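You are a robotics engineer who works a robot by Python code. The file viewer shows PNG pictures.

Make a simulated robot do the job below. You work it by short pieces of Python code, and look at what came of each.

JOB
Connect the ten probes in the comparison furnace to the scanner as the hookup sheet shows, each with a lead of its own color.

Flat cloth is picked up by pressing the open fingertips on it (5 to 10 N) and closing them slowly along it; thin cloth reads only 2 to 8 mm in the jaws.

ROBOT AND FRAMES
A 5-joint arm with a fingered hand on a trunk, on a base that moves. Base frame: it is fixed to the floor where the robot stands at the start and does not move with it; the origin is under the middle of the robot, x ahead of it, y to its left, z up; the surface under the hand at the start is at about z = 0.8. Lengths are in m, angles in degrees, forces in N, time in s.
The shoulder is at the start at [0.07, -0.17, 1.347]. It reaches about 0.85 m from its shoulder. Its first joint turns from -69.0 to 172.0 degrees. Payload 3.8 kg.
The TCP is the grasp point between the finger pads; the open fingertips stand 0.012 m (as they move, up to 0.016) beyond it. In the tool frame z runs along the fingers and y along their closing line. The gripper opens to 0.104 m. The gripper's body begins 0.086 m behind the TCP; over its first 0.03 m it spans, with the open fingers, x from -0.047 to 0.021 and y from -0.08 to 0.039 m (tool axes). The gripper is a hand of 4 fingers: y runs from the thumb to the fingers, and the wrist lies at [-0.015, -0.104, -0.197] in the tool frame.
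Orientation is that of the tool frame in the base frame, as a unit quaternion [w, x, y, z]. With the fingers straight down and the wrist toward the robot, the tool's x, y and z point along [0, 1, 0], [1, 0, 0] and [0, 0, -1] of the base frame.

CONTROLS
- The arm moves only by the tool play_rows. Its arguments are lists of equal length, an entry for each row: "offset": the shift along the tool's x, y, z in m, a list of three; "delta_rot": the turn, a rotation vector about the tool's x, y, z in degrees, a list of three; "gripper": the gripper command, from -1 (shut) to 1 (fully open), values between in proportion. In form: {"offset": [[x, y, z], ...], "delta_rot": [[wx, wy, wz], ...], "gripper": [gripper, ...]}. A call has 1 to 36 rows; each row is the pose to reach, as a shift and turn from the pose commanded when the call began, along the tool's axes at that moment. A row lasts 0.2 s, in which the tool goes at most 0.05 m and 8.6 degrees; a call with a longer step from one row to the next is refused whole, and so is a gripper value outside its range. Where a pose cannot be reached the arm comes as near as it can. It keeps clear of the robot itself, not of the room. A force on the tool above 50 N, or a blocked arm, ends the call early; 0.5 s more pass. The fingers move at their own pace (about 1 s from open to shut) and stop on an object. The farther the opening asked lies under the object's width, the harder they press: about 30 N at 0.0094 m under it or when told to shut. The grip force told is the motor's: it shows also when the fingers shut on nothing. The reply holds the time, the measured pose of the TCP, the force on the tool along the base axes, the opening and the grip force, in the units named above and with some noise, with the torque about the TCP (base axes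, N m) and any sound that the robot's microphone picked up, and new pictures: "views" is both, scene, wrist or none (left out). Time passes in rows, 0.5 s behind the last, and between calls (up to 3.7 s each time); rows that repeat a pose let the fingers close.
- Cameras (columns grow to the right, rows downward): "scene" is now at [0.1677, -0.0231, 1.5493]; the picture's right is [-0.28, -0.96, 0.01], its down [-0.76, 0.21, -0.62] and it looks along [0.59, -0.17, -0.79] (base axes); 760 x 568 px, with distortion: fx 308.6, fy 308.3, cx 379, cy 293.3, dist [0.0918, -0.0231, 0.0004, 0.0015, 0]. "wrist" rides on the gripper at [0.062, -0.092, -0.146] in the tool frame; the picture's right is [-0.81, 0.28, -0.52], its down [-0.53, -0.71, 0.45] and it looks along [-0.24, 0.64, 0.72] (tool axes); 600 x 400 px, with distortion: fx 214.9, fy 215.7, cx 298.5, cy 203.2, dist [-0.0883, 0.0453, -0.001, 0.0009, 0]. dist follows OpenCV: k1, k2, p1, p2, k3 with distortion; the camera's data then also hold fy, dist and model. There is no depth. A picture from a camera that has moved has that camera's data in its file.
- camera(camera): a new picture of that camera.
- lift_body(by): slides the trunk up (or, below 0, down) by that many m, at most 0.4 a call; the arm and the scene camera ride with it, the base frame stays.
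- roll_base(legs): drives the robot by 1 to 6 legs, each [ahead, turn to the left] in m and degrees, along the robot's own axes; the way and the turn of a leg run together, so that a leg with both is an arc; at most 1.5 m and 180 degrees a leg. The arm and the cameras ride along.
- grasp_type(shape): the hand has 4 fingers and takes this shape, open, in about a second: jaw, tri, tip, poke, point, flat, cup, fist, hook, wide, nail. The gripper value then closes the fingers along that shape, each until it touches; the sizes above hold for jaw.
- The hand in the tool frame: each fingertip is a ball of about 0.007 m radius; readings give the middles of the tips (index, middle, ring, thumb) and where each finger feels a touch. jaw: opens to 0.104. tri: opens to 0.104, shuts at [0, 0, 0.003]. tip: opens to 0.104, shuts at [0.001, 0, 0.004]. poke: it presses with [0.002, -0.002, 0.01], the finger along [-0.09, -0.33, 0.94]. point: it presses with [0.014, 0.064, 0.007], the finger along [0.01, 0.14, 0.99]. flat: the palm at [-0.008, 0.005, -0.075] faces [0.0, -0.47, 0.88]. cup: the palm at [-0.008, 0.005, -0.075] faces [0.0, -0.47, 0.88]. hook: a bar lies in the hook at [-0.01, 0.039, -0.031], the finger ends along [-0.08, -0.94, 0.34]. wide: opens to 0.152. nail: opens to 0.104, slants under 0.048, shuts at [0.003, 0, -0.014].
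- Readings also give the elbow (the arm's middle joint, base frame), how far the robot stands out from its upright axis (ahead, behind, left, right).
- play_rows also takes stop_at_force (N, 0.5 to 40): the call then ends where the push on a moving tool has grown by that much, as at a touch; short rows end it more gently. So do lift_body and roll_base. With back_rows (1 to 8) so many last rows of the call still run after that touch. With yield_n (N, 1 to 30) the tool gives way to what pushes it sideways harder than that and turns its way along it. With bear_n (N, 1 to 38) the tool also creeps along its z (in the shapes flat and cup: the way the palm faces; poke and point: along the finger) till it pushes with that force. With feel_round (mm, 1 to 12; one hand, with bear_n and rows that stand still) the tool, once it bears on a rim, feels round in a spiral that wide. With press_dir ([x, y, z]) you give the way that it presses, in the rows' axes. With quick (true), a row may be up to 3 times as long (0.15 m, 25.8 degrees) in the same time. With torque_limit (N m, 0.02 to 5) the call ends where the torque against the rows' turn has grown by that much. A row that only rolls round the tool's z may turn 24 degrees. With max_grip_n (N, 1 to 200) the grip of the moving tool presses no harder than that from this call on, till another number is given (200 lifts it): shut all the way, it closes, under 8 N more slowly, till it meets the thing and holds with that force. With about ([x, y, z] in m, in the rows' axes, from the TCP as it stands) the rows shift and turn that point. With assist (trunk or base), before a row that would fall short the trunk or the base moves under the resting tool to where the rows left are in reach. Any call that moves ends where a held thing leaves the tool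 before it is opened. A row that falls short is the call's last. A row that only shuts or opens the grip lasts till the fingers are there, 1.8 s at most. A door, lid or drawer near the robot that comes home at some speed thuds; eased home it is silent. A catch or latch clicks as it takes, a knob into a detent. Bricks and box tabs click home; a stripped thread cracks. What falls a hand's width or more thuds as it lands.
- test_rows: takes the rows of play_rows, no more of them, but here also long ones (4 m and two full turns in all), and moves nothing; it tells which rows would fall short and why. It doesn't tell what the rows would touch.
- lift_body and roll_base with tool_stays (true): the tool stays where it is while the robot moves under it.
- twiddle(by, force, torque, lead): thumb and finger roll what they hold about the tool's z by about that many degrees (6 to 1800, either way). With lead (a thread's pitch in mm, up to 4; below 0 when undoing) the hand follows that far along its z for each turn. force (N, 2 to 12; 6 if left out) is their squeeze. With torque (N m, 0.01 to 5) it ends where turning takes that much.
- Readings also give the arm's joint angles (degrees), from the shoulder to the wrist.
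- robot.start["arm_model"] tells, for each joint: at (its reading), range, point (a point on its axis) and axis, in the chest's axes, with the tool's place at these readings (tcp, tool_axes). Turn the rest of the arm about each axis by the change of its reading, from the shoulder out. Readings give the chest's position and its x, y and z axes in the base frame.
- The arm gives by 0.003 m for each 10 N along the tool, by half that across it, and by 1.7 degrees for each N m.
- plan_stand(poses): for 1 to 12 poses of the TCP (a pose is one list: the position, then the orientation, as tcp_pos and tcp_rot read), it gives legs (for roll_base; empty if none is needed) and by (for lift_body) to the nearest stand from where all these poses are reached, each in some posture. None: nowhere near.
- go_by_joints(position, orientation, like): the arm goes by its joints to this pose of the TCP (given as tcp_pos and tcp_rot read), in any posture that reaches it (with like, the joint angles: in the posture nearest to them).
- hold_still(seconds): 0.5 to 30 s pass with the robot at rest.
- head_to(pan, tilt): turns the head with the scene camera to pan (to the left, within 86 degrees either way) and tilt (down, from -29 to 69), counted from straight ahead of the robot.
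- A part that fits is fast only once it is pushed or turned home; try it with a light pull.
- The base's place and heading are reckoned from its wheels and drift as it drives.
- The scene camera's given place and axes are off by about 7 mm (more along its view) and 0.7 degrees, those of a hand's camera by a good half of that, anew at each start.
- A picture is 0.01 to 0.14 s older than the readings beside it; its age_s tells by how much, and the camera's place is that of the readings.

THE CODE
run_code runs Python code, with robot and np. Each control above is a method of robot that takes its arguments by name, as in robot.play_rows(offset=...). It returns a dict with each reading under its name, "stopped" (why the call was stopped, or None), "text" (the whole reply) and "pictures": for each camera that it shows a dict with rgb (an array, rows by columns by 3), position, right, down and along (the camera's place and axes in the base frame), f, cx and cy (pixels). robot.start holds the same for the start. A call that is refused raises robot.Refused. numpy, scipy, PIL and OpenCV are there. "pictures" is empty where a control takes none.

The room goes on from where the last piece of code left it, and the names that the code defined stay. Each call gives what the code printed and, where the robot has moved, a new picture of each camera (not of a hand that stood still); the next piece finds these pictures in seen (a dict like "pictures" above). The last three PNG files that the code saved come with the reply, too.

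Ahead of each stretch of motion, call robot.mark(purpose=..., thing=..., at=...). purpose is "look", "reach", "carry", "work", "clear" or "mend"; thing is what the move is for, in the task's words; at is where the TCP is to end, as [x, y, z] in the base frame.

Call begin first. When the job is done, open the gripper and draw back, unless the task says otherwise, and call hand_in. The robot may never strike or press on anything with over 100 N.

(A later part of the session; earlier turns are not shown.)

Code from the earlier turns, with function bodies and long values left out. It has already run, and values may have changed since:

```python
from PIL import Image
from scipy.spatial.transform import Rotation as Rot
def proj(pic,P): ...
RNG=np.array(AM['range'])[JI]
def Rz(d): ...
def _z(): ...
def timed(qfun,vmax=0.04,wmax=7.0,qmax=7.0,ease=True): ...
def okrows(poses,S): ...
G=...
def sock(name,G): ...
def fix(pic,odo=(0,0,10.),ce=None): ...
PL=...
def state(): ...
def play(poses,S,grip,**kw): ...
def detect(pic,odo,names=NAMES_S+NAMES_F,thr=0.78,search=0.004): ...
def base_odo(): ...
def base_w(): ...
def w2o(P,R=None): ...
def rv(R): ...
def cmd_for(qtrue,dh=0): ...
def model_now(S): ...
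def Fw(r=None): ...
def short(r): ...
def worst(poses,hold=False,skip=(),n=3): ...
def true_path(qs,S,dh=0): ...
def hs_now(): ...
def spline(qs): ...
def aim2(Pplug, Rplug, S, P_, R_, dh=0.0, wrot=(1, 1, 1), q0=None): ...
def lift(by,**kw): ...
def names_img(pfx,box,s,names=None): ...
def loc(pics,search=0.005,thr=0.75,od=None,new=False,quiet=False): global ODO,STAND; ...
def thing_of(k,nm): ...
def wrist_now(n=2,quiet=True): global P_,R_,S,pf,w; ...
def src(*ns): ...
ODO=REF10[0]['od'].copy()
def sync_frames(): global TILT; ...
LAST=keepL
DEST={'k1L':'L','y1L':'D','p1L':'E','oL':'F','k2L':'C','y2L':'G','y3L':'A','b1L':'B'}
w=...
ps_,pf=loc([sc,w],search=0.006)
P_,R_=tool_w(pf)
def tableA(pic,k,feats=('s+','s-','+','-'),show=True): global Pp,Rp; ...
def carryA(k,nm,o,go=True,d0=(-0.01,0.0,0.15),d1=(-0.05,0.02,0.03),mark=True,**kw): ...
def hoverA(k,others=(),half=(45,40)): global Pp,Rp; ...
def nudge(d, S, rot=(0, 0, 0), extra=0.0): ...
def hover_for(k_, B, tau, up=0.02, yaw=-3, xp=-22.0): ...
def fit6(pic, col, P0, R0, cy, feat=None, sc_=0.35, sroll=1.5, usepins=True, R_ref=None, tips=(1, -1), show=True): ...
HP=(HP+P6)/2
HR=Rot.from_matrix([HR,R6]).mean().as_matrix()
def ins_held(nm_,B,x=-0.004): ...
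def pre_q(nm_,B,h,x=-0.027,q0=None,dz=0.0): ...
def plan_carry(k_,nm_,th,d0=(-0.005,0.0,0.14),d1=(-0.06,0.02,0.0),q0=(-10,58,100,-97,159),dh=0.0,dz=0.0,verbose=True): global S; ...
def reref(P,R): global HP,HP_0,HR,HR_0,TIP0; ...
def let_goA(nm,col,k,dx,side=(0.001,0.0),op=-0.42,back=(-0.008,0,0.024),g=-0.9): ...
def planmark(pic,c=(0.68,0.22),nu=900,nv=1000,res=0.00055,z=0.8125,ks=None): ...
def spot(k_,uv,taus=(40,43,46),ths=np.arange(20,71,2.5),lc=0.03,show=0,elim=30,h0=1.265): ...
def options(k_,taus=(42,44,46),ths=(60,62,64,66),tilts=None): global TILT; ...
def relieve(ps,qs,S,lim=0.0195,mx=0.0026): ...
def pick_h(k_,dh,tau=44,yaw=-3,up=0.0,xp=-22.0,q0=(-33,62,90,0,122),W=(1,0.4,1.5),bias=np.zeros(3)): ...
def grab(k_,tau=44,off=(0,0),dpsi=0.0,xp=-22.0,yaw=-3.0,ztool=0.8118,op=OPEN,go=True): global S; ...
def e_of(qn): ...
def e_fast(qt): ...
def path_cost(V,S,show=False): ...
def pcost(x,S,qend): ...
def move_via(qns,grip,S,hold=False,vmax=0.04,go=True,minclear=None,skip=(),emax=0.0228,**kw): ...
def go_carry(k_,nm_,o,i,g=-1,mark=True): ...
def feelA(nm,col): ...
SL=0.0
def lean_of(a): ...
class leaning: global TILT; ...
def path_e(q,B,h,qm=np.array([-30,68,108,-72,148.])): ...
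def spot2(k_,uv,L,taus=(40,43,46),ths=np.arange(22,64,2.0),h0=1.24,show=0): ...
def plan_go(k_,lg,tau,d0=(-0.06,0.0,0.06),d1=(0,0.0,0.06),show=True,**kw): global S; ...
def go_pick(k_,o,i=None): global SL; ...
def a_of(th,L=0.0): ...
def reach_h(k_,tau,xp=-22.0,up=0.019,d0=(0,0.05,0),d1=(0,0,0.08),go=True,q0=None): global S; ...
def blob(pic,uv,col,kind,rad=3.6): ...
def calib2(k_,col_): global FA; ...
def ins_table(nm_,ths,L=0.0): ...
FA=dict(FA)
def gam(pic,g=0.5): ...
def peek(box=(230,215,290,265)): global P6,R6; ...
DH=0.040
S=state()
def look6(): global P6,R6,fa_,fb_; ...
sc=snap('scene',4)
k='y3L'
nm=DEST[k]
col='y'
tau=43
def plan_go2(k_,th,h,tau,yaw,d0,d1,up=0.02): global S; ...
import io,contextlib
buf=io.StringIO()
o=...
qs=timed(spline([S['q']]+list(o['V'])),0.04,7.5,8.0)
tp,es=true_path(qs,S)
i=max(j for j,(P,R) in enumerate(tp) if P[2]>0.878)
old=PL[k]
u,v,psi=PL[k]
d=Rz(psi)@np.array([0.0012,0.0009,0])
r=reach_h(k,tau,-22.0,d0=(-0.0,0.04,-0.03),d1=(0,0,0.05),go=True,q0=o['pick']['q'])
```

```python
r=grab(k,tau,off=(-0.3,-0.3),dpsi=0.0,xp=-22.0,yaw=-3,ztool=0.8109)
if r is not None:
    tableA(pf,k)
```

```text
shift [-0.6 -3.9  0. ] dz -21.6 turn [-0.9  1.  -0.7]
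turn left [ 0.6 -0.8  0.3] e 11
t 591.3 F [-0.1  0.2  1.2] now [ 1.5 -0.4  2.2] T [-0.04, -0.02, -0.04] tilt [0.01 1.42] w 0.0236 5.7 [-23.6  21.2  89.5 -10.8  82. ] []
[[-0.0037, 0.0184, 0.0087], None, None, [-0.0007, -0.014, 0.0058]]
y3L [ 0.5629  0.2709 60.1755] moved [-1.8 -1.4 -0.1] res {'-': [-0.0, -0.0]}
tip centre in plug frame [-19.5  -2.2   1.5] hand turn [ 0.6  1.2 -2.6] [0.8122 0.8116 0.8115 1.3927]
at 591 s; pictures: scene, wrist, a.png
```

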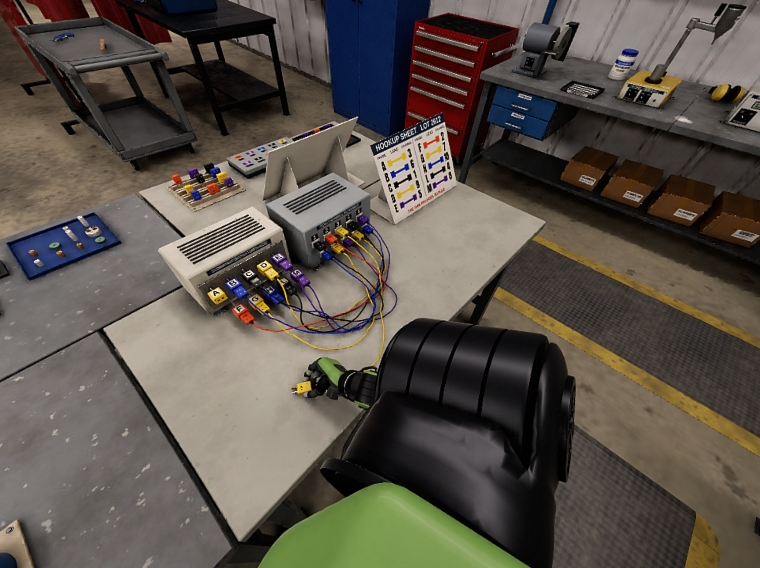

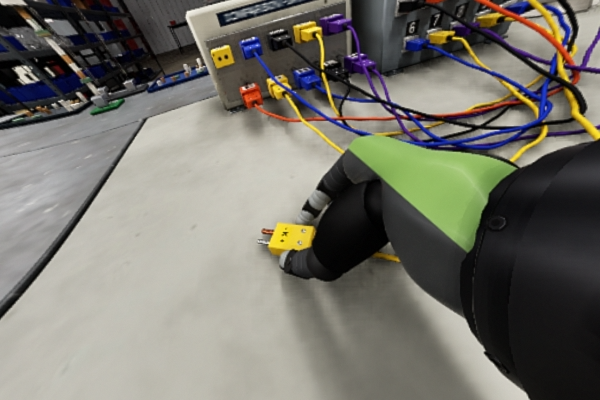

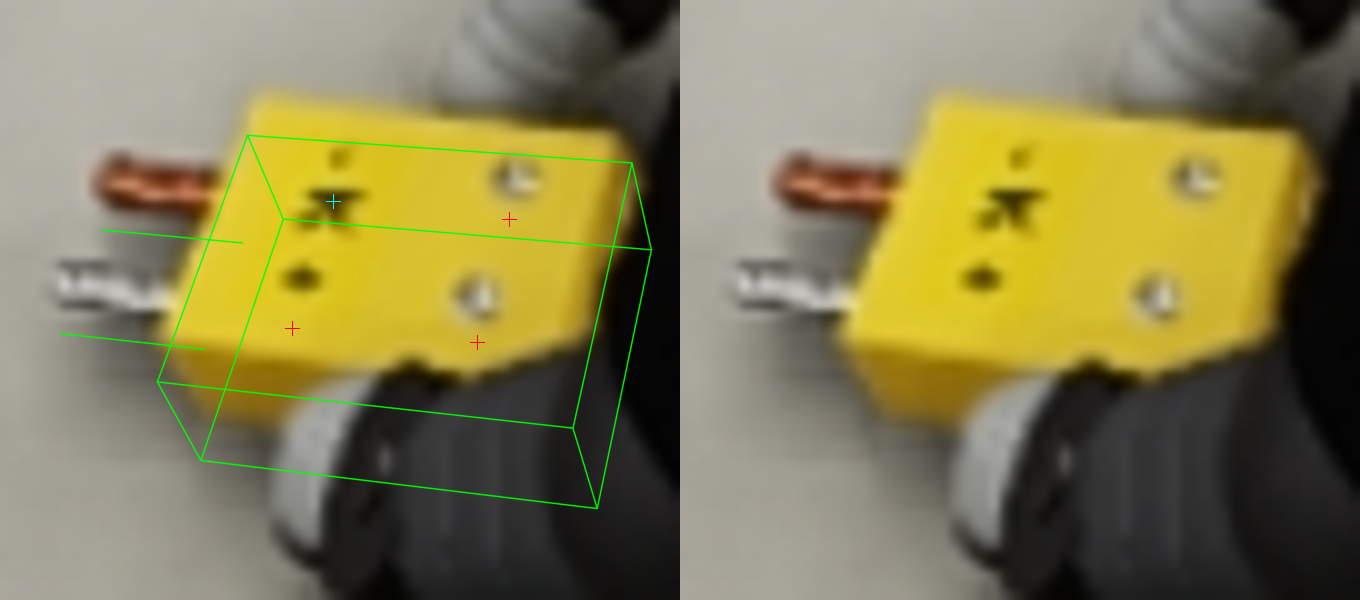

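```python
print(r['text'][:700]);print('----')
wrist_now(4,False);print(LAST['text'][:700])
PL[k]=(0.5629+0.0038,0.2709-0.0022,60.2)
tableA(pf,k)
```

```text
clock: 591.3
tcp_pos: [0.6426, 0.108, 0.8116]
tcp_rot: [-0.146, 0.86, 0.349, 0.344]
wrist_force: [1.4, -0.7, 2.2]
mean force: [-0.05, 0.22, 1.24]
ft_torque: [-0.04, -0.02, -0.04]
grip_width: 0.0236
finger_force: 5.7
shape: tip
fingertips: [[-0.0008, 0.0204, 0.0038], [-0.0084, -0.004, -0.0472], [-0.0248, -0.0068, -0.0561], [0.0007, -0.0188, 0.0035]]
touch: [[-0.0037, 0.0184, 0.0087], -, -, [-0.0007, -0.014, 0.0058]]
joint angles: [-23.6, 21.2, 0.0, 89.5, 0.0, -10.8, 82.0]
elbow: [0.1963, 0.0772, 1.0869]
joints allow a turn about the tool's z of: [30.0, 0.0]
trunk travel left (down, up): [-0.841, 0.099]
robot x, y, heading: [0.2116, 0.3704, 2.3]
stands out: [0.447, 0.271, 0.309, 0.369]
chest p
----
loc ['A,***'] rms 0.08 pe [[0.1, -0.1, -0.3, 0.0, 0.0, 0.0]] base [ 0.081  0.421 15.349]
clock: 591.3
tcp_pos: [0.6426, 0.108, 0.8116]
tcp_rot: [-0.146, 0.86, 0.349, 0.344]
wrist_force: [1.4, -0.7, 2.2]
mean force: [-0.05, 0.22, 1.24]
ft_torque: [-0.04, -0.02, -0.04]
grip_width: 0.0236
finger_force: 5.7
shape: tip
fingertips: [[-0.0008, 0.0204, 0.0038], [-0.0084, -0.004, -0.0472], [-0.0248, -0.0068, -0.0561], [0.0007, -0.0188, 0.0035]]
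touch: [[-0.0037, 0.0184, 0.0087], -, -, [-0.0007, -0.014, 0.0058]]
joint angles: [-23.6, 21.2, 0.0, 89.5, 0.0, -10.8, 82.0]
elbow: [0.1963, 0.0772, 1.0869]
joints allow a turn about the tool's z of: [30.0, 0.0]
trunk travel left (down, up): [-0.841, 0.099]
robot x, y, heading: [0.2116, 0.3704, 2.3]
stands out: [0.447, 0.271, 0.309, 0.369]
chest p
y3L [ 0.567   0.2693 58.2433] moved [ 0.3  0.6 -2. ] res {'s+': [0.1, -0.2], 's-': [-0.0, -0.0], '+': [-0.6, 0.2], '-': [0.3, -0.0]}
tip centre in plug frame [-20.3   2.    1.5] hand turn [ 0.6  1.2 -0.7] [0.8122 0.8116 0.8115 1.3927]
at 591 s; pictures: scene, wrist, a.png
```

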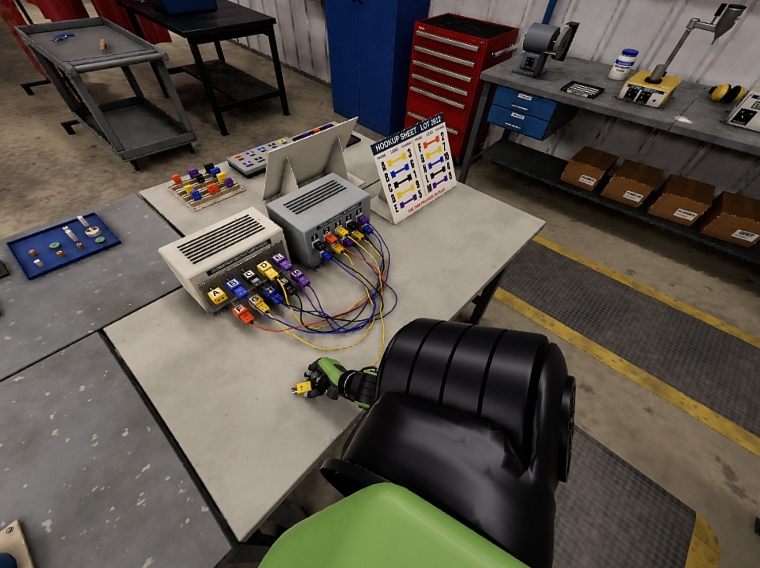

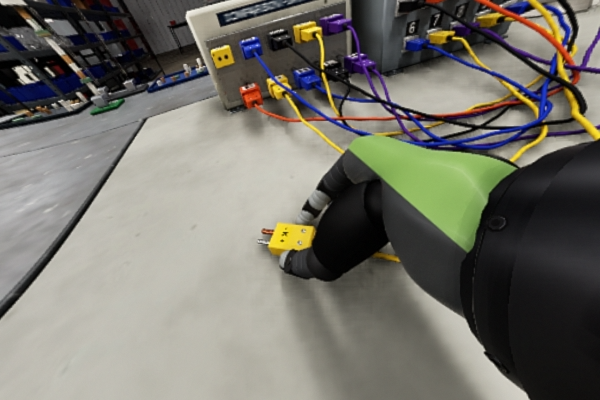

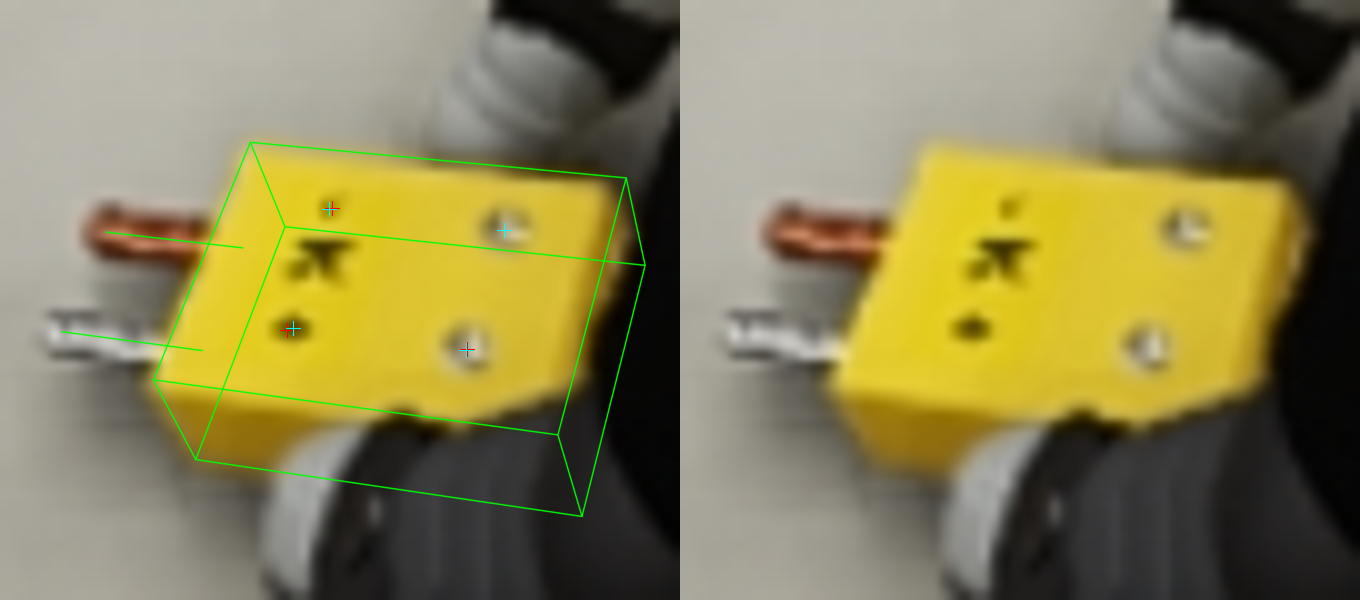

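```python
S=state();(Pn,Rn),dq=nudge((0,0,1.3),S);ps=[(Pn,Rn),(Pn,Rn)];print(okrows(ps,S),dq.round(2))
r=play(ps,S,[-1,-0.9]);short(r);print(r.get('touch'),r['fingertips'])
wrist_now(4,False);tableA(pf,k)
```

```text
None [-0.12  0.11  0.35 -0.23  0.12]
t 592.2 F [ 0.2 -0.9  0.3] now [ 0.2 -0.9  0.3] T [-0.01, -0.02, 0.0] tilt [0.02 1.44] w 0.022 13.2 [-23.8  21.3  89.7 -11.   82.1] []
[[0.0, 0.0144, 0.0043], None, None, [0.0013, -0.0114, 0.0026]] [[0.0007, 0.0187, 0.0039], [-0.0081, -0.0037, -0.0545], [-0.025, -0.0065, -0.0619], [0.0012, -0.0162, 0.0023]]
loc ['A,***'] rms 0.09 pe [[0.4, -0.2, -0.2, 0.1, 0.0, 0.0]] base [ 0.081  0.421 15.369]
y3L [ 0.5671  0.2675 57.3102] moved [ 0.1 -1.8 -0.9] res {'s+': [0.1, -0.1], 's-': [0.0, 0.0], '+': [-0.4, 0.1], '-': [0.1, -0.1]}
tip centre in plug frame [-20.2   3.3   1.8] hand turn [0.7 1.3 0.3] [0.8123 0.8125 0.8112 1.3927]
at 592 s; pictures: scene, wrist, a.png
```

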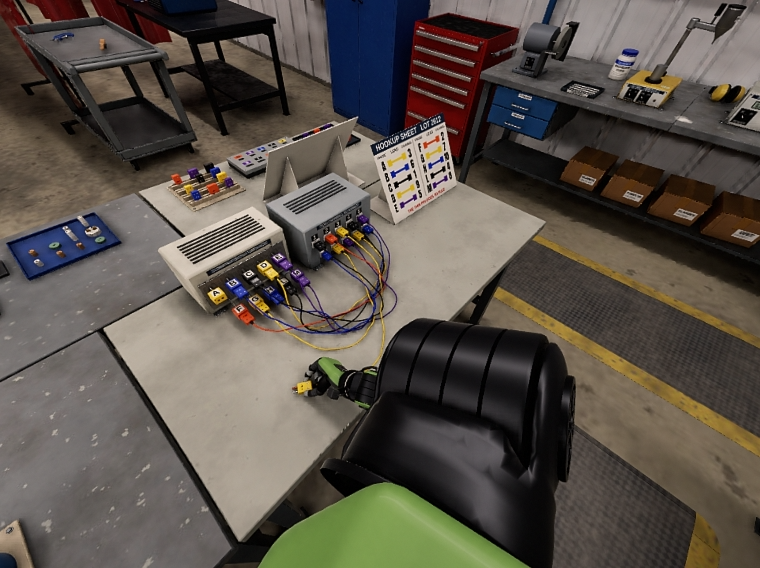

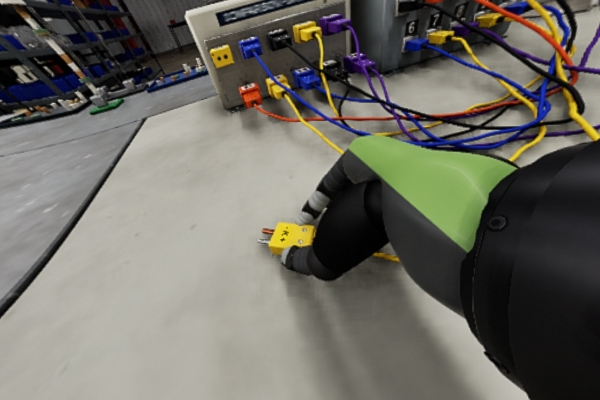

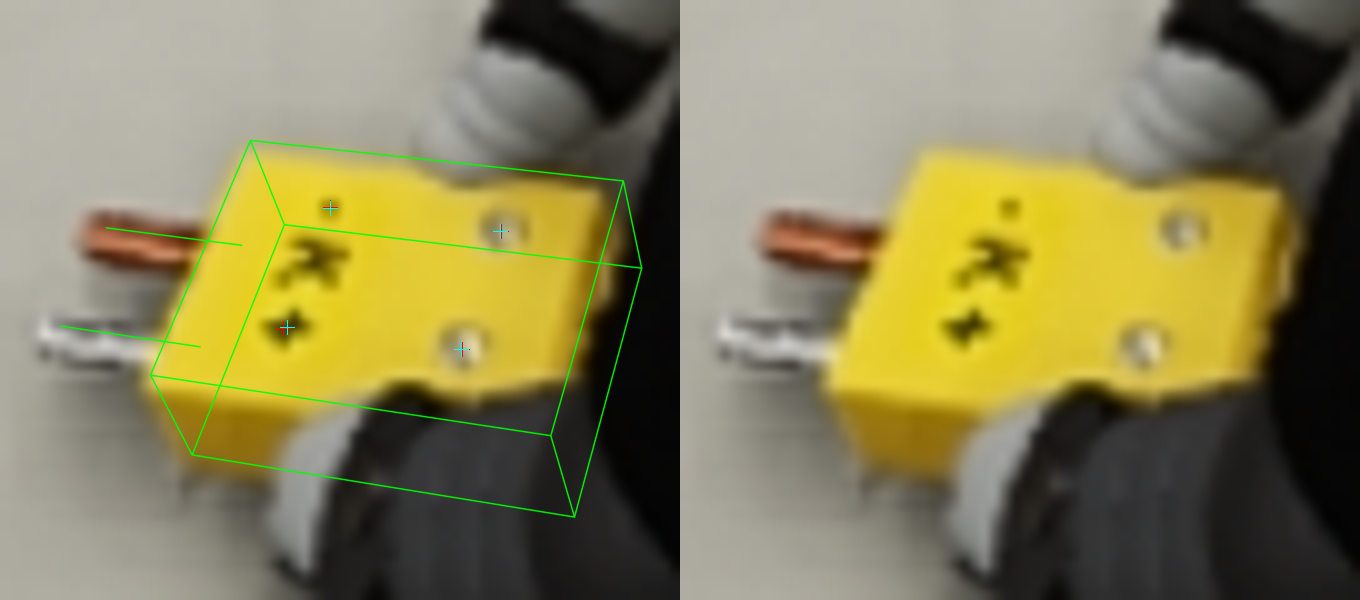

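```python
P6,R6=calib2(k,col)
print('table',(HP*1e3).round(1),'fit6',(P6*1e3).round(1),np.degrees(rv(HR.T@R6)).round(1))
print({a:np.round(np.array(FA[a])*1e3,1).tolist() for a in FA})
print([(R6.T@(np.array(t)-P6)*1e3).round(1) for t in LAST['touch'] if t is not None])
reref(0.4*HP+0.6*P6,Rot.from_matrix([HR,R6]).mean([0.5,0.5]).as_matrix())
ins_table(nm,(46,47,48,49,50,51,52))
```

```text
y3L [ 0.5671  0.2675 57.2829] moved [ 0. -0. -0.] res {'s+': [0.1, -0.1], 's-': [0.0, 0.0], '+': [-0.4, 0.1], '-': [0.1, -0.1]}
tip centre in plug frame [-20.2   3.3   1.8] hand turn [0.7 1.3 0.3] [0.8123 0.8125 0.8112 1.3927]
shift from marks [1.3 1.2 1.7] pin res [-0.3  0.2  0.1  0.   0.1  0.  -0.1 -0.1]
{'s+': [-26.9, 5.6, 6.3], 's-': [-27.3, -6.4, 6.3], '+': [-11.5, 5.4, 6.3], '-': [-11.5, -7.2, 6.3]}
tips in plug [[-22.2, -16.0, 2.2], [-22.1, 18.9, 4.1]] tau 43.8 pin tip [25.1  1.9 30.5]
fit6 [-0.5  0.9  1.3  1.3  0.8 -0.8] sd [0.2 0.3 0.5 1.1 0.8 0.5] touch centre [-21.6   0.4   1.4] tau 44.5 pin tip [25.3  1.5 29.6] cost 1.9 [-0.2  0.3  0.2  0.   0.1  0.  -0.1 -0.4]
z of face, rear [np.float64(0.8073), np.float64(0.8077)]
table [14.8  2.2 20.7] fit6 [15.1  1.6 19.6] [ 1.3  0.8 -0.8]
{'s+': [-26.9, 5.6, 6.3], 's-': [-27.3, -6.4, 6.3], '+': [-11.5, 5.4, 6.3], '-': [-11.5, -7.2, 6.3]}
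[array([-21.6, -12.6,   0.5]), array([-21.6,  13.3,   2.3])]
47.0 (a 0.20): h 1.193 e 4/17 m 9
48.0 (a 0.16): h 1.217 e 5/17 m 12
49.0 (a 0.13): h 1.237 e 7/19 m 14
50.0 (a 0.10): h 1.255 e 10/21 m 16
51.0 (a 0.07): h 1.272 e 14/24 m 16
52.0 (a 0.03): h 1.287 e 17/28 m 14 
now 1.39
at 592 s; pictures: a.png
```

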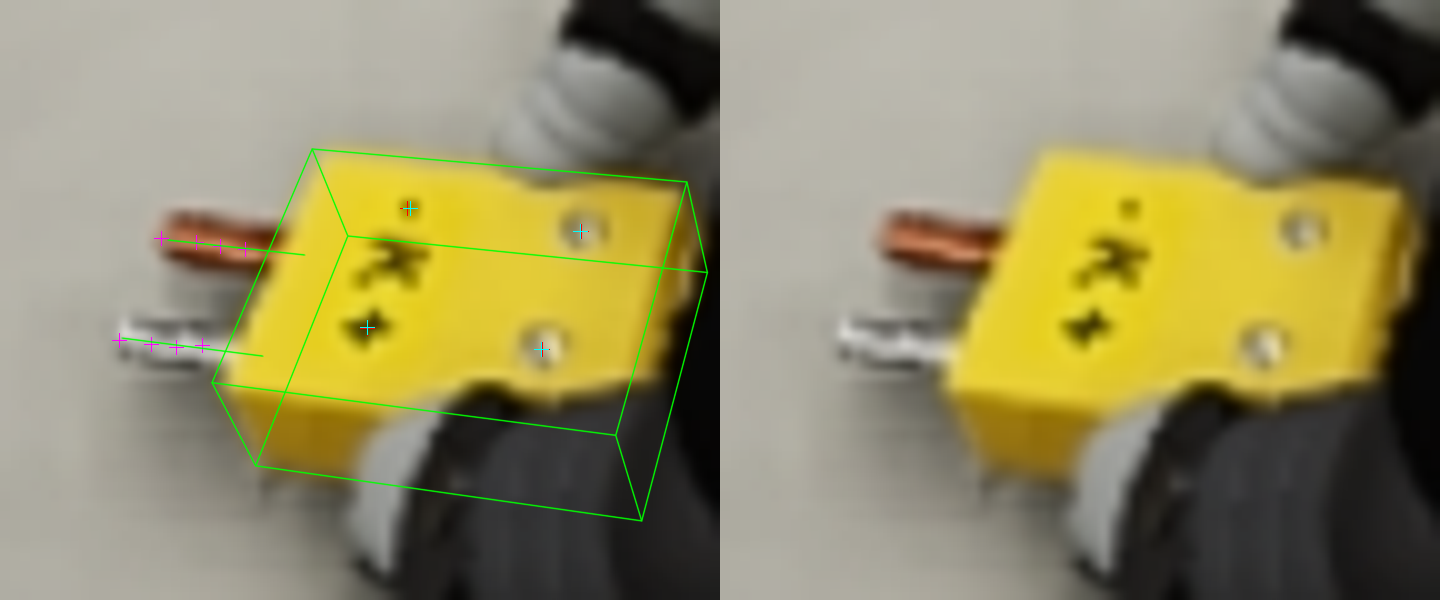

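```python
o=plan_carry(k,nm,49.0,d0=(0.0,0.0,0.16),d1=(-0.07,0.02,-0.01),q0=(-2,57,98,-104,156),dh=-0.145)
print(sock('3',G)[0])
```

```text
pre q [ -7.  59.  94. -99. 159.] e 24 [-4.4 -2.9 -2.2] min sv 0.102
0 [-22.  21.  92. -17.  82.] now [0.578 0.278 0.818] psi 58 [('table', 10, 0, 0)] | swing [('table', 10, 0, 0)] | after [0.574 0.577 0.818] [('table', 10, 0, 0)] e 12
1 [-24.  24.  99. -25.  86.] now [0.581 0.27  0.844] psi 56 [('table', 36, 0, 0)] | swing [('table', 36, 0, 0)] | after [0.581 0.572 0.844] [('table', 36, 0, 0)] e 14
2 [-26.  28. 106. -32.  91.] now [0.584 0.258 0.869] psi 55 [('table', 61, 0, 0)] | swing [('table', 61, 0, 0)] | after [0.59  0.564 0.869] [('table', 61, 0, 0)] e 17
3 [-27.  32. 111. -40.  95.] now [0.587 0.242 0.89 ] psi 53 [('table', 83, 16, 0)] | swing [('table', 83, 16, 0)] | after [0.601 0.552 0.89 ] [('table', 83, 16, 0)] e 18
4 [-27.  37. 115. -48.  99.] now [0.589 0.222 0.91 ] psi 50 [('table', 102, 16, 0)] | swing [('table', 102, 16, 0)] | after [0.614 0.536 0.91 ] [('table', 102, 16, 0)] e 19
5 [-28.  41. 118. -55. 104.] now [0.59  0.196 0.928] psi 46 [('table', 119, 16, 0)] | swing [('table', 119, 16, 0)] | after [0.629 0.516 0.928] [('table', 119, 16, 0)] e 18
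6 [-28.  46. 120. -63. 108.] now [0.589 0.165 0.942] psi 42 [('table', 133, 16, 0)] | swing [('table', 133, 16, 0)] | after [0.646 0.49  0.942] [('table', 133, 16, 0)] e 14
7 [-27.  51. 121. -70. 113.] now [0.58  0.134 0.948] psi 37 [('table', 138, 15, 0)] | swing [('table', 138, 15, 0)] | after [0.655 0.458 0.948] [('table', 138, 15, 0)] e 2
8 [-27.  54. 121. -77. 117.] now [0.589 0.104 0.964] psi 30 [('table', 153, 15, 0)] | swing [('table', 153, 15, 0)] | after [0.68  0.438 0.964] [('table', 153, 15, 0)] e 7
9 [-26.  57. 120. -82. 122.] now [0.598 0.069 0.98 ] psi 22 [('table', 169, 15, 0)] | swing [('plugB', 154, 16, 10)] | after [0.707 0.415 0.98 ] [('table', 169, 15, 0)] e 9
10 [-25.  59. 118. -87. 126.] now [0.599 0.037 0.986] psi 13 [('table', 175, 15, 0)] | swing [('plugB', 140, 16, 11)] | after [0.725 0.388 0.986] [('table', 175, 15, 0)] e 9
11 [-24.  61. 116. -91. 129.] now [0.602 0.007 0.994] psi 4 [('table', 183, 15, 0)] | swing [('plugB', 127, 16, 12)] | after [0.744 0.364 0.994] [('plugB', 158, 0, 0)] e 13
12 [-22.  62. 113. -94. 133.] now [ 0.608 -0.021  1.005] psi -3 [('table', 195, 15, 0)] | swing [('plugB', 118, 16, 13)] | after [0.765 0.345 1.005] [('probeA', 145, 16, 0)] e 16
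13 [-20.  63. 110. -96. 137.] now [ 0.614 -0.046  1.015] psi -10 [('table', 205, 15, 0)] | swing [('plugB', 113, 16, 13)] | after [0.783 0.328 1.015] [('probeA', 133, 16, 0)] e 19
14 [-18.  63. 107. -98. 141.] now [ 0.621 -0.069  1.025] psi -16 [('table', 215, 3, 0)] | swing [('plugB', 113, 15, 14)] | after [0.801 0.312 1.025] [('furnace', 118, 16, 0)] e 21
15 [-15.  62. 103. -99. 145.] now [ 0.627 -0.089  1.032] psi -21 [('table', 222, 3, 0)] | swing [('furnace', 106, 16, 16)] | after [0.818 0.299 1.032] [('furnace', 106, 16, 0)] e 23
16 [ -12.   61.  100. -100.  149.] now [ 0.636 -0.105  1.039] psi -26 [('plug2', 223, 15, 0)] | swing [('furnace', 96, 16, 16)] | after [0.834 0.291 1.039] [('furnace', 96, 16, 0)] e 24
17 [  -8.   60.   97. -100.  153.] now [ 0.645 -0.117  1.045] psi -31 [('plug2', 220, 15, 0)] | swing [('furnace', 87, 15, 16)] | after [0.848 0.285 1.045] [('furnace', 87, 15, 0)] e 25
18 [ -6.  59.  94. -99. 155.] now [ 0.652 -0.123  1.048] psi -34 [('plug3', 216, 15, 0)] | swing [('furnace', 82, 15, 16)] | after [0.858 0.284 1.048] [('furnace', 82, 15, 0)] e 26
19 [ -5.  59.  93. -99. 156.] now [ 0.655 -0.125  1.049] psi -36 [('plug3', 214, 15, 0)] | swing [('furnace', 81, 15, 16)] | after [0.862 0.284 1.049] [('furnace', 81, 15, 0)] e 26
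[ 0.884  -0.147   0.9057]
at 592 s; pictures: scene, wrist
```

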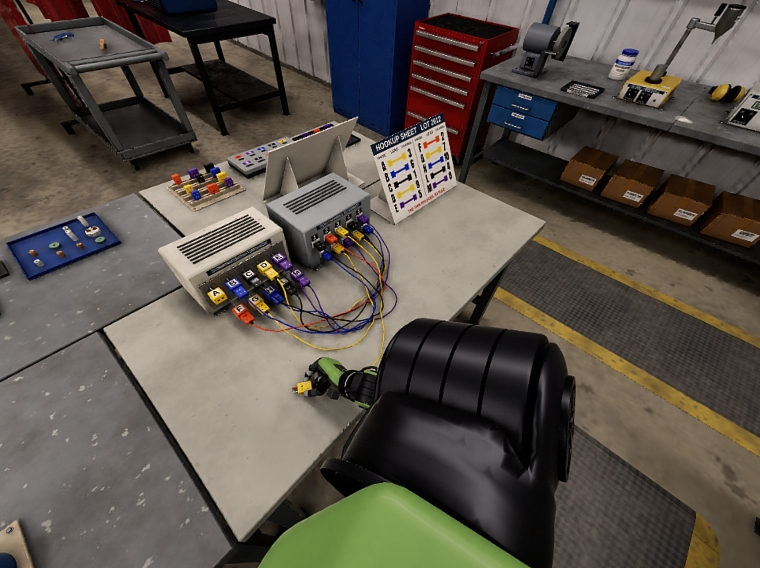

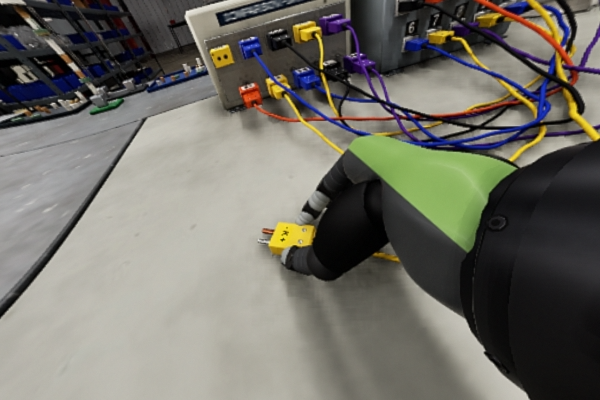

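```python
o['lg']=[[0.0,float((49.1-base_w()[2])/1.025)]]
ok=go_carry(k,nm,o,11,g=-1);print(ok,base_w(),LAST.get('touch'),LAST['finger_force'],Fw())
if ok:
    O,Rs=sock(nm,G)
    T=LAST['touch'];cy=(np.array(T[0])+T[3])/2
    P6,R6=fit6(w,col,HP,HR,cy,feat=FA,show=True)
    print('old',(HP*1e3).round(1),'fit6',(P6*1e3).round(1),np.degrees(rv(HR.T@R6)).round(1))
```

```text
path rows 13 offset [12, 15, 17, 18, 19, 18, 14, 1, 7, 9, 8, 12, 13] min ratio 0.38 min sv 0.104  clear [('plugG', 201, 1, 1), ('plugF', 202, 1, 1), ('plugH', 205, 1, 2)] 
t 595.3 F [ 0.1  0.9 -0.6] now [ 0.1  0.9 -0.6] T [0.02, 0.04, -0.04] tilt [0.02 1.43] w 0.0227 13.2 [-29.7  64.7 119.4 -91.1 136.9] []
[[0.0009, 0.0123, 0.0043], None, None, [0.0021, -0.0119, 0.0029]] [0.0012, 0.0173, 0.0044] [0.0018, -0.0171, 0.003]
drove [[0.0, 32.908]] None tilt [1.87 0.25] F [ 0.5 -0.1 -0.2]
loc: too few
tool [0.7299 0.32   1.0289] model-seen [-3.5 -4.7 -1.2] hs 1.390 base off wheels [0. 0. 0.]
frame offsets [[0.4, -2.1, 0.1], [0.5, -2.8, -0.2]]
True [ 0.0798  0.4249 47.1843] [[0.0012, 0.013, 0.004], None, None, [0.0022, -0.0122, 0.0034]] 13.3 [ 0.5 -0.1 -0.2]
fit6 [ 0.2  1.4  2.1 -1.  -3.4 -0.6] sd [0.3 0.4 0.7 1.4 0.9 0.6] touch centre [-21.2   0.5   0.4] tau 40.8 pin tip [28.3  0.6 27.1] cost 9.0 [ 0.1 -0.9 -0.4 -0.   0.7 -0.8 -0.6  0.3]
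old [15.   1.9 20. ] fit6 [17.5  0.7 17.8] [-1.  -3.4 -0.6]
at 598 s; pictures: scene, wrist, b.png, a.png
```

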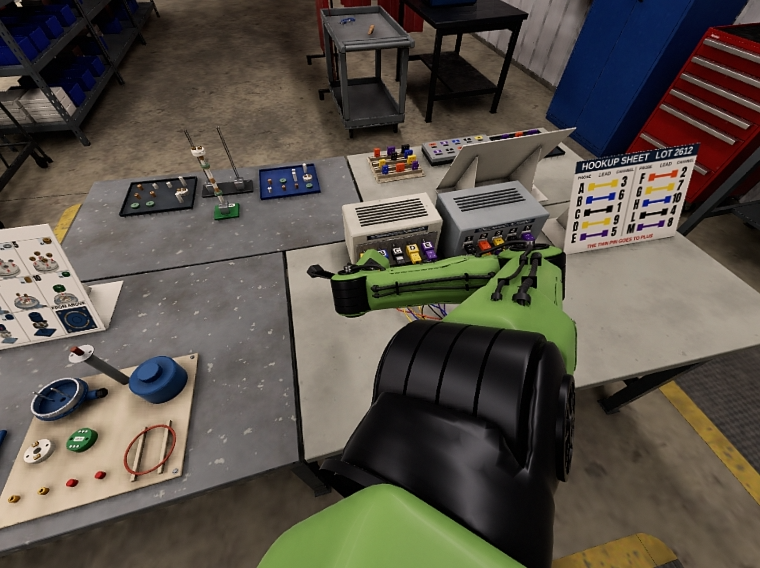

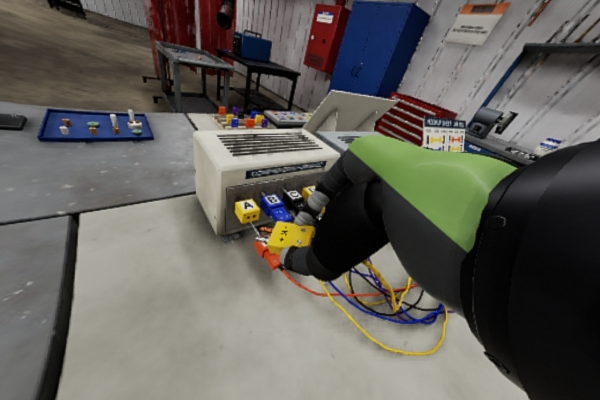

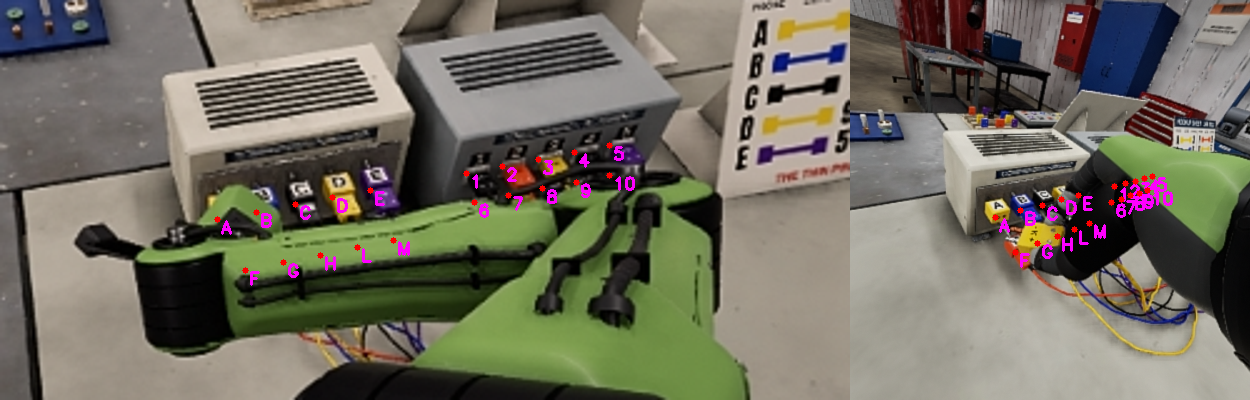

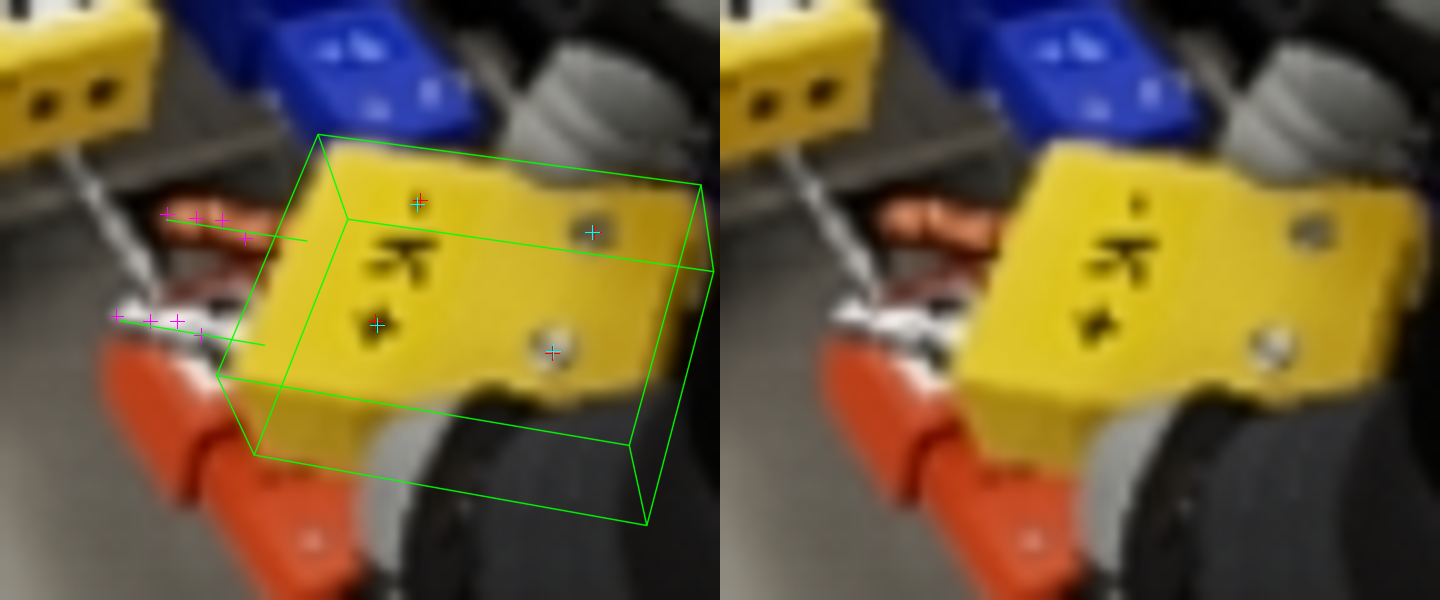

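```python
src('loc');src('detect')
bo=base_odo();od0=ODO.copy()
for dy in (0.8,1.2,1.6,2.0):
    od=od0+[0,0,dy];od[:2]+=(Rz(od0[2])[:2,:2]-Rz(od[2])[:2,:2])@bo[:2]
    print(dy,[ (d[0],np.round(d[1:],3).tolist()) if isinstance(d[0],str) else d for pic in (sc,w) for d in detect(pic,od,['A'],0.7,0.012)], proj(fix(w,od),sock('A',G)[0]).round(1),proj(fix(sc,od),sock('E',G)[0]).round(1))
```

```text
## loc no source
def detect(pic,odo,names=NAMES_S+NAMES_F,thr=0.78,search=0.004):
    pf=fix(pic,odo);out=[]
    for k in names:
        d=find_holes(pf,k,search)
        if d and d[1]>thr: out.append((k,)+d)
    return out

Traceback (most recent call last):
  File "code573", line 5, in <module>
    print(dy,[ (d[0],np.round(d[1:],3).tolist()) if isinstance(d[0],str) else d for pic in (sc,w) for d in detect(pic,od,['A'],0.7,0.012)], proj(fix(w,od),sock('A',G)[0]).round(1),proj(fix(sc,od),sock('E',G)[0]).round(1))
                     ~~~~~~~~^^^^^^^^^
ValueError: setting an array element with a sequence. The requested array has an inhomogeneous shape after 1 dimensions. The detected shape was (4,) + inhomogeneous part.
at 598 s; pictures: none, as the robot has not moved
```

```python
import inspect
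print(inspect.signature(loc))
for dy in (0.8,1.2,1.6,2.0):
    od=od0+[0,0,dy];od[:2]+=(Rz(od0[2])[:2,:2]-Rz(od[2])[:2,:2])@bo[:2]
    print(dy,[d for pic in (sc,w) for d in detect(pic,od,['A'],0.7,0.012)], proj(fix(w,od),sock('A',G)[0]).round(1),proj(fix(sc,od),sock('E',G)[0]).round(1))
```

```text
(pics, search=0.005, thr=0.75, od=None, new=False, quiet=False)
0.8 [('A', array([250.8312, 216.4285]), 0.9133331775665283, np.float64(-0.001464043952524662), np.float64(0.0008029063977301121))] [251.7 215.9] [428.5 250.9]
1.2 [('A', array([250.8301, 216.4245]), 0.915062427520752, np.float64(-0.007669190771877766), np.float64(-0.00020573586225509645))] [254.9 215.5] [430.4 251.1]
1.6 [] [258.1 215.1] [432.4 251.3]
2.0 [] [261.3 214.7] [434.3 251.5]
at 598 s; pictures: none, as the robot has not moved
```

```python
dy=0.7
od=od0+[0,0,dy];od[:2]+=(Rz(od0[2])[:2,:2]-Rz(od[2])[:2,:2])@bo[:2]
ps_,pf=loc([sc,w],search=0.008,od=od,new=True)
print(base_w(),ODO,od0)
Image.fromarray(np.hstack([names_img(ps_,(330,180,600,320),3.0),names_img(pf,(200,150,400,290),3.0)])).save('b.png')
```

```text
loc ['*****', 'A,'] rms 0.15 pe [[-0.1, 0.2, -0.1, 0.0, 0.0, 0.0], [0.1, -0.2, 0.2, -0.0, -0.0, -0.0]] base [ 0.08   0.421 48.17 ]
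[ 0.0797  0.4209 48.1697] [-0.0346  0.0063 14.0156] [-0.0416  0.0124 13.0302]
at 598 s; pictures: b.png
```

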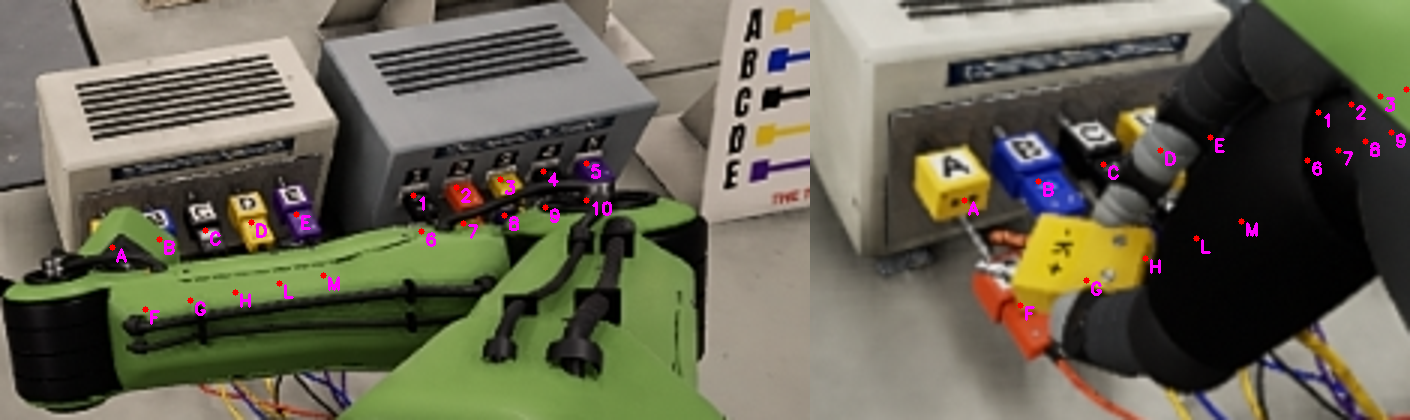

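```python
sync_frames();wrist_now(4,False);print('model-seen',((model_now(S)[0]-P_)*1e3).round(1),DH)
T=LAST['touch'];cy=(np.array(T[0])+T[3])/2
P6,R6=fit6(w,col,HP,HR,cy,feat=FA,show=False)
reref(0.25*HP+0.75*P6,Rot.from_matrix([HR,R6]).mean([0.25,0.75]).as_matrix())
q0=(3,56,93,-104,149)
q2,dh,er=aim2(O+Rs[:,0]*-0.006,Rs,S,P_,R_,None,q0=q0);print(q2.round(),round(dh,4),er.round(1),cmd_for(q2,dh)[1],RNG)
dhA=round(dh,3)
for d_ in (0,0.01,0.02):
    q3,_,er=aim2(O+Rs[:,0]*-0.006,Rs,S,P_,R_,dhA+d_,q0=q0);print(d_,q3.round(),er.round(1),cmd_for(q3,dhA+d_)[1])
q2,_,er=aim2(O+np.array([-0.034,-0.002,0.0]),Rs,S,P_,R_,dhA,q0=q0);print(q2.round(),er.round(1),cmd_for(q2,dhA)[0].round())
oo=dict(qn=cmd_for(q2,dhA)[0],dh=0,lg=None)
r=carryA(k,nm,oo,False,d0=(0.06,-0.03,0.03),d1=(-0.07,0.015,-0.01),mark=False)
```

```text
frame offsets [[0.4, -2.1, 0.1], [0.5, -2.8, -0.2]]
loc ['A,'] rms 0.14 pe [[0.1, -0.1, 0.1, -0.0, -0.0, -0.0]] base [ 0.08   0.421 48.165]
model-seen [-3.5 -4.6 -0.1] 0.04299999999999993
fit6 [ 0.2  1.4  2.1 -1.  -3.4 -0.6] sd [0.3 0.4 0.7 1.4 0.9 0.6] touch centre [-21.2   0.5   0.4] tau 40.8 pin tip [28.3  0.6 27.1] cost 9.0 [ 0.1 -0.9 -0.4 -0.1  0.7 -0.8 -0.6  0.3]
[  1.  55.  93. -99. 150.] -0.1305 [-0.  0. -0.] 0.012639877994581465 [[ -66.  170.]
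 [ -23.  147.]
 [   2.  144.]
 [-115.  115.]
 [-172.  172.]]
0 [  1.  55.  93. -99. 150.] [-0. -0. -0.] 0.012586784978417793
0.01 [  1.  54.  92. -98. 150.] [0.5 0.3 0.3] 0.013777975245666506
0.02 [  1.  53.  91. -96. 150.] [1.1 0.6 0.5] 0.015060057672823363
[  -4.   56.   99. -103.  154.] [-1.1 -0.7 -0.6] [ -1.  54.  91. -96. 151.]
min sv 0.141 table [213. 223. 226. 226. 224.] 223 e max 17
[-23.  62. 115. -92. 132.] [0.758 0.328 1.024] psi 34 pitch -17 roll -15 e 16 ratio 0.37
[-20.  61. 111. -94. 135.] [0.776 0.317 1.033] psi 28 pitch -14 roll -15 e 14 ratio 0.36
[-17.  60. 109. -96. 138.] [0.788 0.306 1.036] psi 22 pitch -10 roll -13 e 14 ratio 0.36
[-13.  58. 105. -98. 142.] [0.798 0.296 1.035] psi 16 pitch -8 roll -11 e 14 ratio 0.36
[-10.  56. 102. -99. 145.] [0.809 0.287 1.033] psi 10 pitch -5 roll -8 e 15 ratio 0.37
[ -6.  55.  97. -98. 148.] [0.827 0.279 1.032] psi 4 pitch -3 roll -5 e 16 ratio 0.38
[ -2.  54.  93. -97. 151.] [0.843 0.273 1.033] psi 0 pitch -0 roll -3 e 16 ratio 0.38
[ -1.  54.  91. -96. 151.] [0.851 0.27  1.034] psi -1 pitch 1 roll -2 e 17 ratio 0.38
path rows 8 offset [16, 14, 14, 14, 15, 16, 16, 17] min ratio 0.36 min sv 0.140  clear [('furnace', 79, 15, 7), ('plugB', 114, 0, 7), ('probeA', 114, 15, 7)] 
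NOT RUN
at 598 s; pictures: scene, wrist
```

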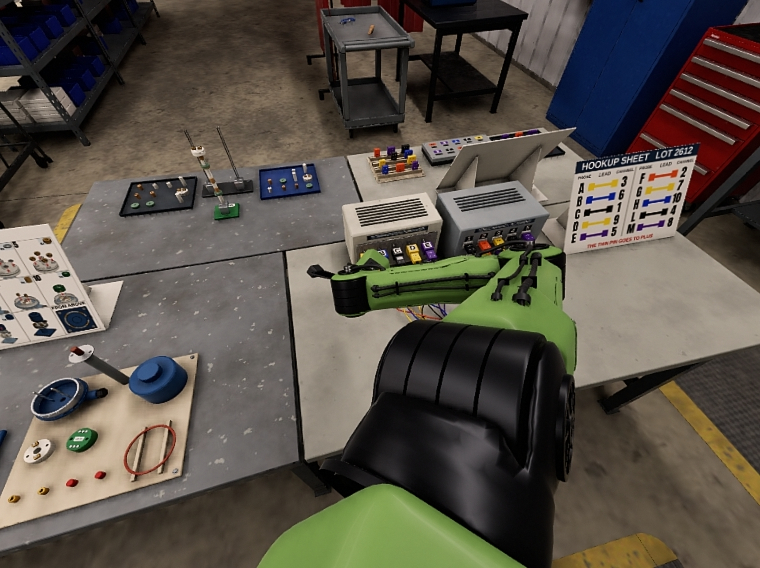

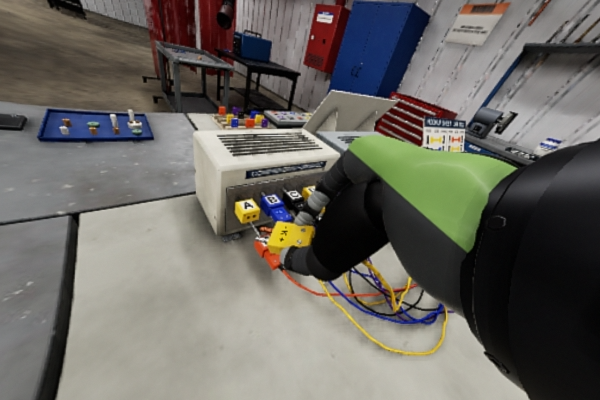

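```python
print(worst([(P_+[0,0,dhA*t],R_) for t in np.linspace(0,1,11)],True,n=4))
r=lift(dhA);short(r);print(DH,r['chest position'],r.get('touch'))
wrist_now(4,False);print('model-seen',((model_now(S)[0]-P_)*1e3).round(1))
T=LAST['touch'];cy=(np.array(T[0])+T[3])/2
P6,R6=fit6(w,col,HP,HR,cy,feat=FA,show=True)
reref(0.3*HP+0.7*P6,Rot.from_matrix([HR,R6]).mean([0.3,0.7]).as_matrix())
for dh_ in (None,0.0):
    q2,dh,er=aim2(O+Rs[:,0]*-0.006,Rs,S,P_,R_,dh_,q0=q0);print(q2.round(),round(dh,4),er.round(1),cmd_for(q2,dh)[1])
q2,_,er=aim2(O+np.array([-0.030,0.002,0.0]),Rs,S,P_,R_,0.0,q0=q0);print(q2.round(),er.round(1))
oo=dict(qn=cmd_for(q2,0)[0],dh=0,lg=None)
r=carryA(k,nm,oo,False,d0=(0.06,-0.04,0.02),d1=(-0.07,0.01,0.0),mark=False)
```

```text
[('plugF', 72, 0, 10), ('table', 76, 15, 10), ('plugB', 97, 1, 10), ('plugG', 105, 0, 10)]
t 599.6 F [ 0.7 -1.3 -0.5] now [ 0.7 -1.3 -0.5] T [-0.03, 0.0, 0.01] tilt [1.85 0.25] w 0.0227 13.3 [-26.   64.  123.4 -97.8 132.2] []
-0.09000000000000008 [0.24, 0.3421, 1.2616] [[0.0021, 0.0122, 0.0039], None, None, [0.0018, -0.0118, 0.003]]
loc ['A,**'] rms 0.12 pe [[-0.4, 0.5, 0.1, -0.0, -0.0, -0.0]] base [ 0.08   0.425 47.882]
model-seen [-0.3 -4.  -0.8]
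fit6 [ 0.   0.6  0.7  0.3 -0.4  1.1] sd [0.3 0.4 0.6 1.  0.9 0.5] touch centre [-21.1   0.4   0.5] tau 41.2 pin tip [28.2 -0.4 27.1] cost 3.2 [ 0.1  0.3 -0.3 -0.6  0.2 -0.2 -0.5  0.3]
[   3.   55.   92. -100.  148.] -0.0078 [-0.  0. -0.] 0.010803678092090744
[  3.  54.  91. -99. 149.] 0.0 [0.4 0.2 0.2] 0.011571004518670863
[  -1.   55.   97. -102.  152.] [-0.3 -0.2 -0.2]
min sv 0.142 table [80. 87. 92. 94. 95.] 94 e max 15
[-23.  62. 114. -92. 132.] [0.757 0.33  0.89 ] psi 35 pitch -17 roll -15 e 15 ratio 0.36
[-20.  61. 111. -94. 135.] [0.776 0.315 0.897] psi 28 pitch -14 roll -15 e 13 ratio 0.36
[-16.  60. 108. -96. 137.] [0.789 0.305 0.902] psi 22 pitch -11 roll -14 e 13 ratio 0.36
[-12.  58. 104. -98. 140.] [0.801 0.297 0.904] psi 16 pitch -8 roll -11 e 12 ratio 0.36
[ -8.  56. 100. -99. 143.] [0.814 0.292 0.905] psi 11 pitch -5 roll -8 e 11 ratio 0.37
[ -3.  55.  95. -98. 146.] [0.832 0.288 0.905] psi 5 pitch -3 roll -5 e 10 ratio 0.38
[  0.  54.  90. -96. 148.] [0.85  0.283 0.905] psi 1 pitch -1 roll -2 e 10 ratio 0.38
[  2.  53.  88. -95. 149.] [0.858 0.281 0.905] psi -0 pitch 0 roll -0 e 10 ratio 0.39
path rows 8 offset [15, 13, 13, 12, 11, 10, 10, 10] min ratio 0.36 min sv 0.141  clear [('plugB', 6, 0, 7), ('probeA', 15, 15, 7), ('probeB', 29, 16, 7)] 
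NOT RUN
at 600 s; pictures: scene, wrist, a.png
```

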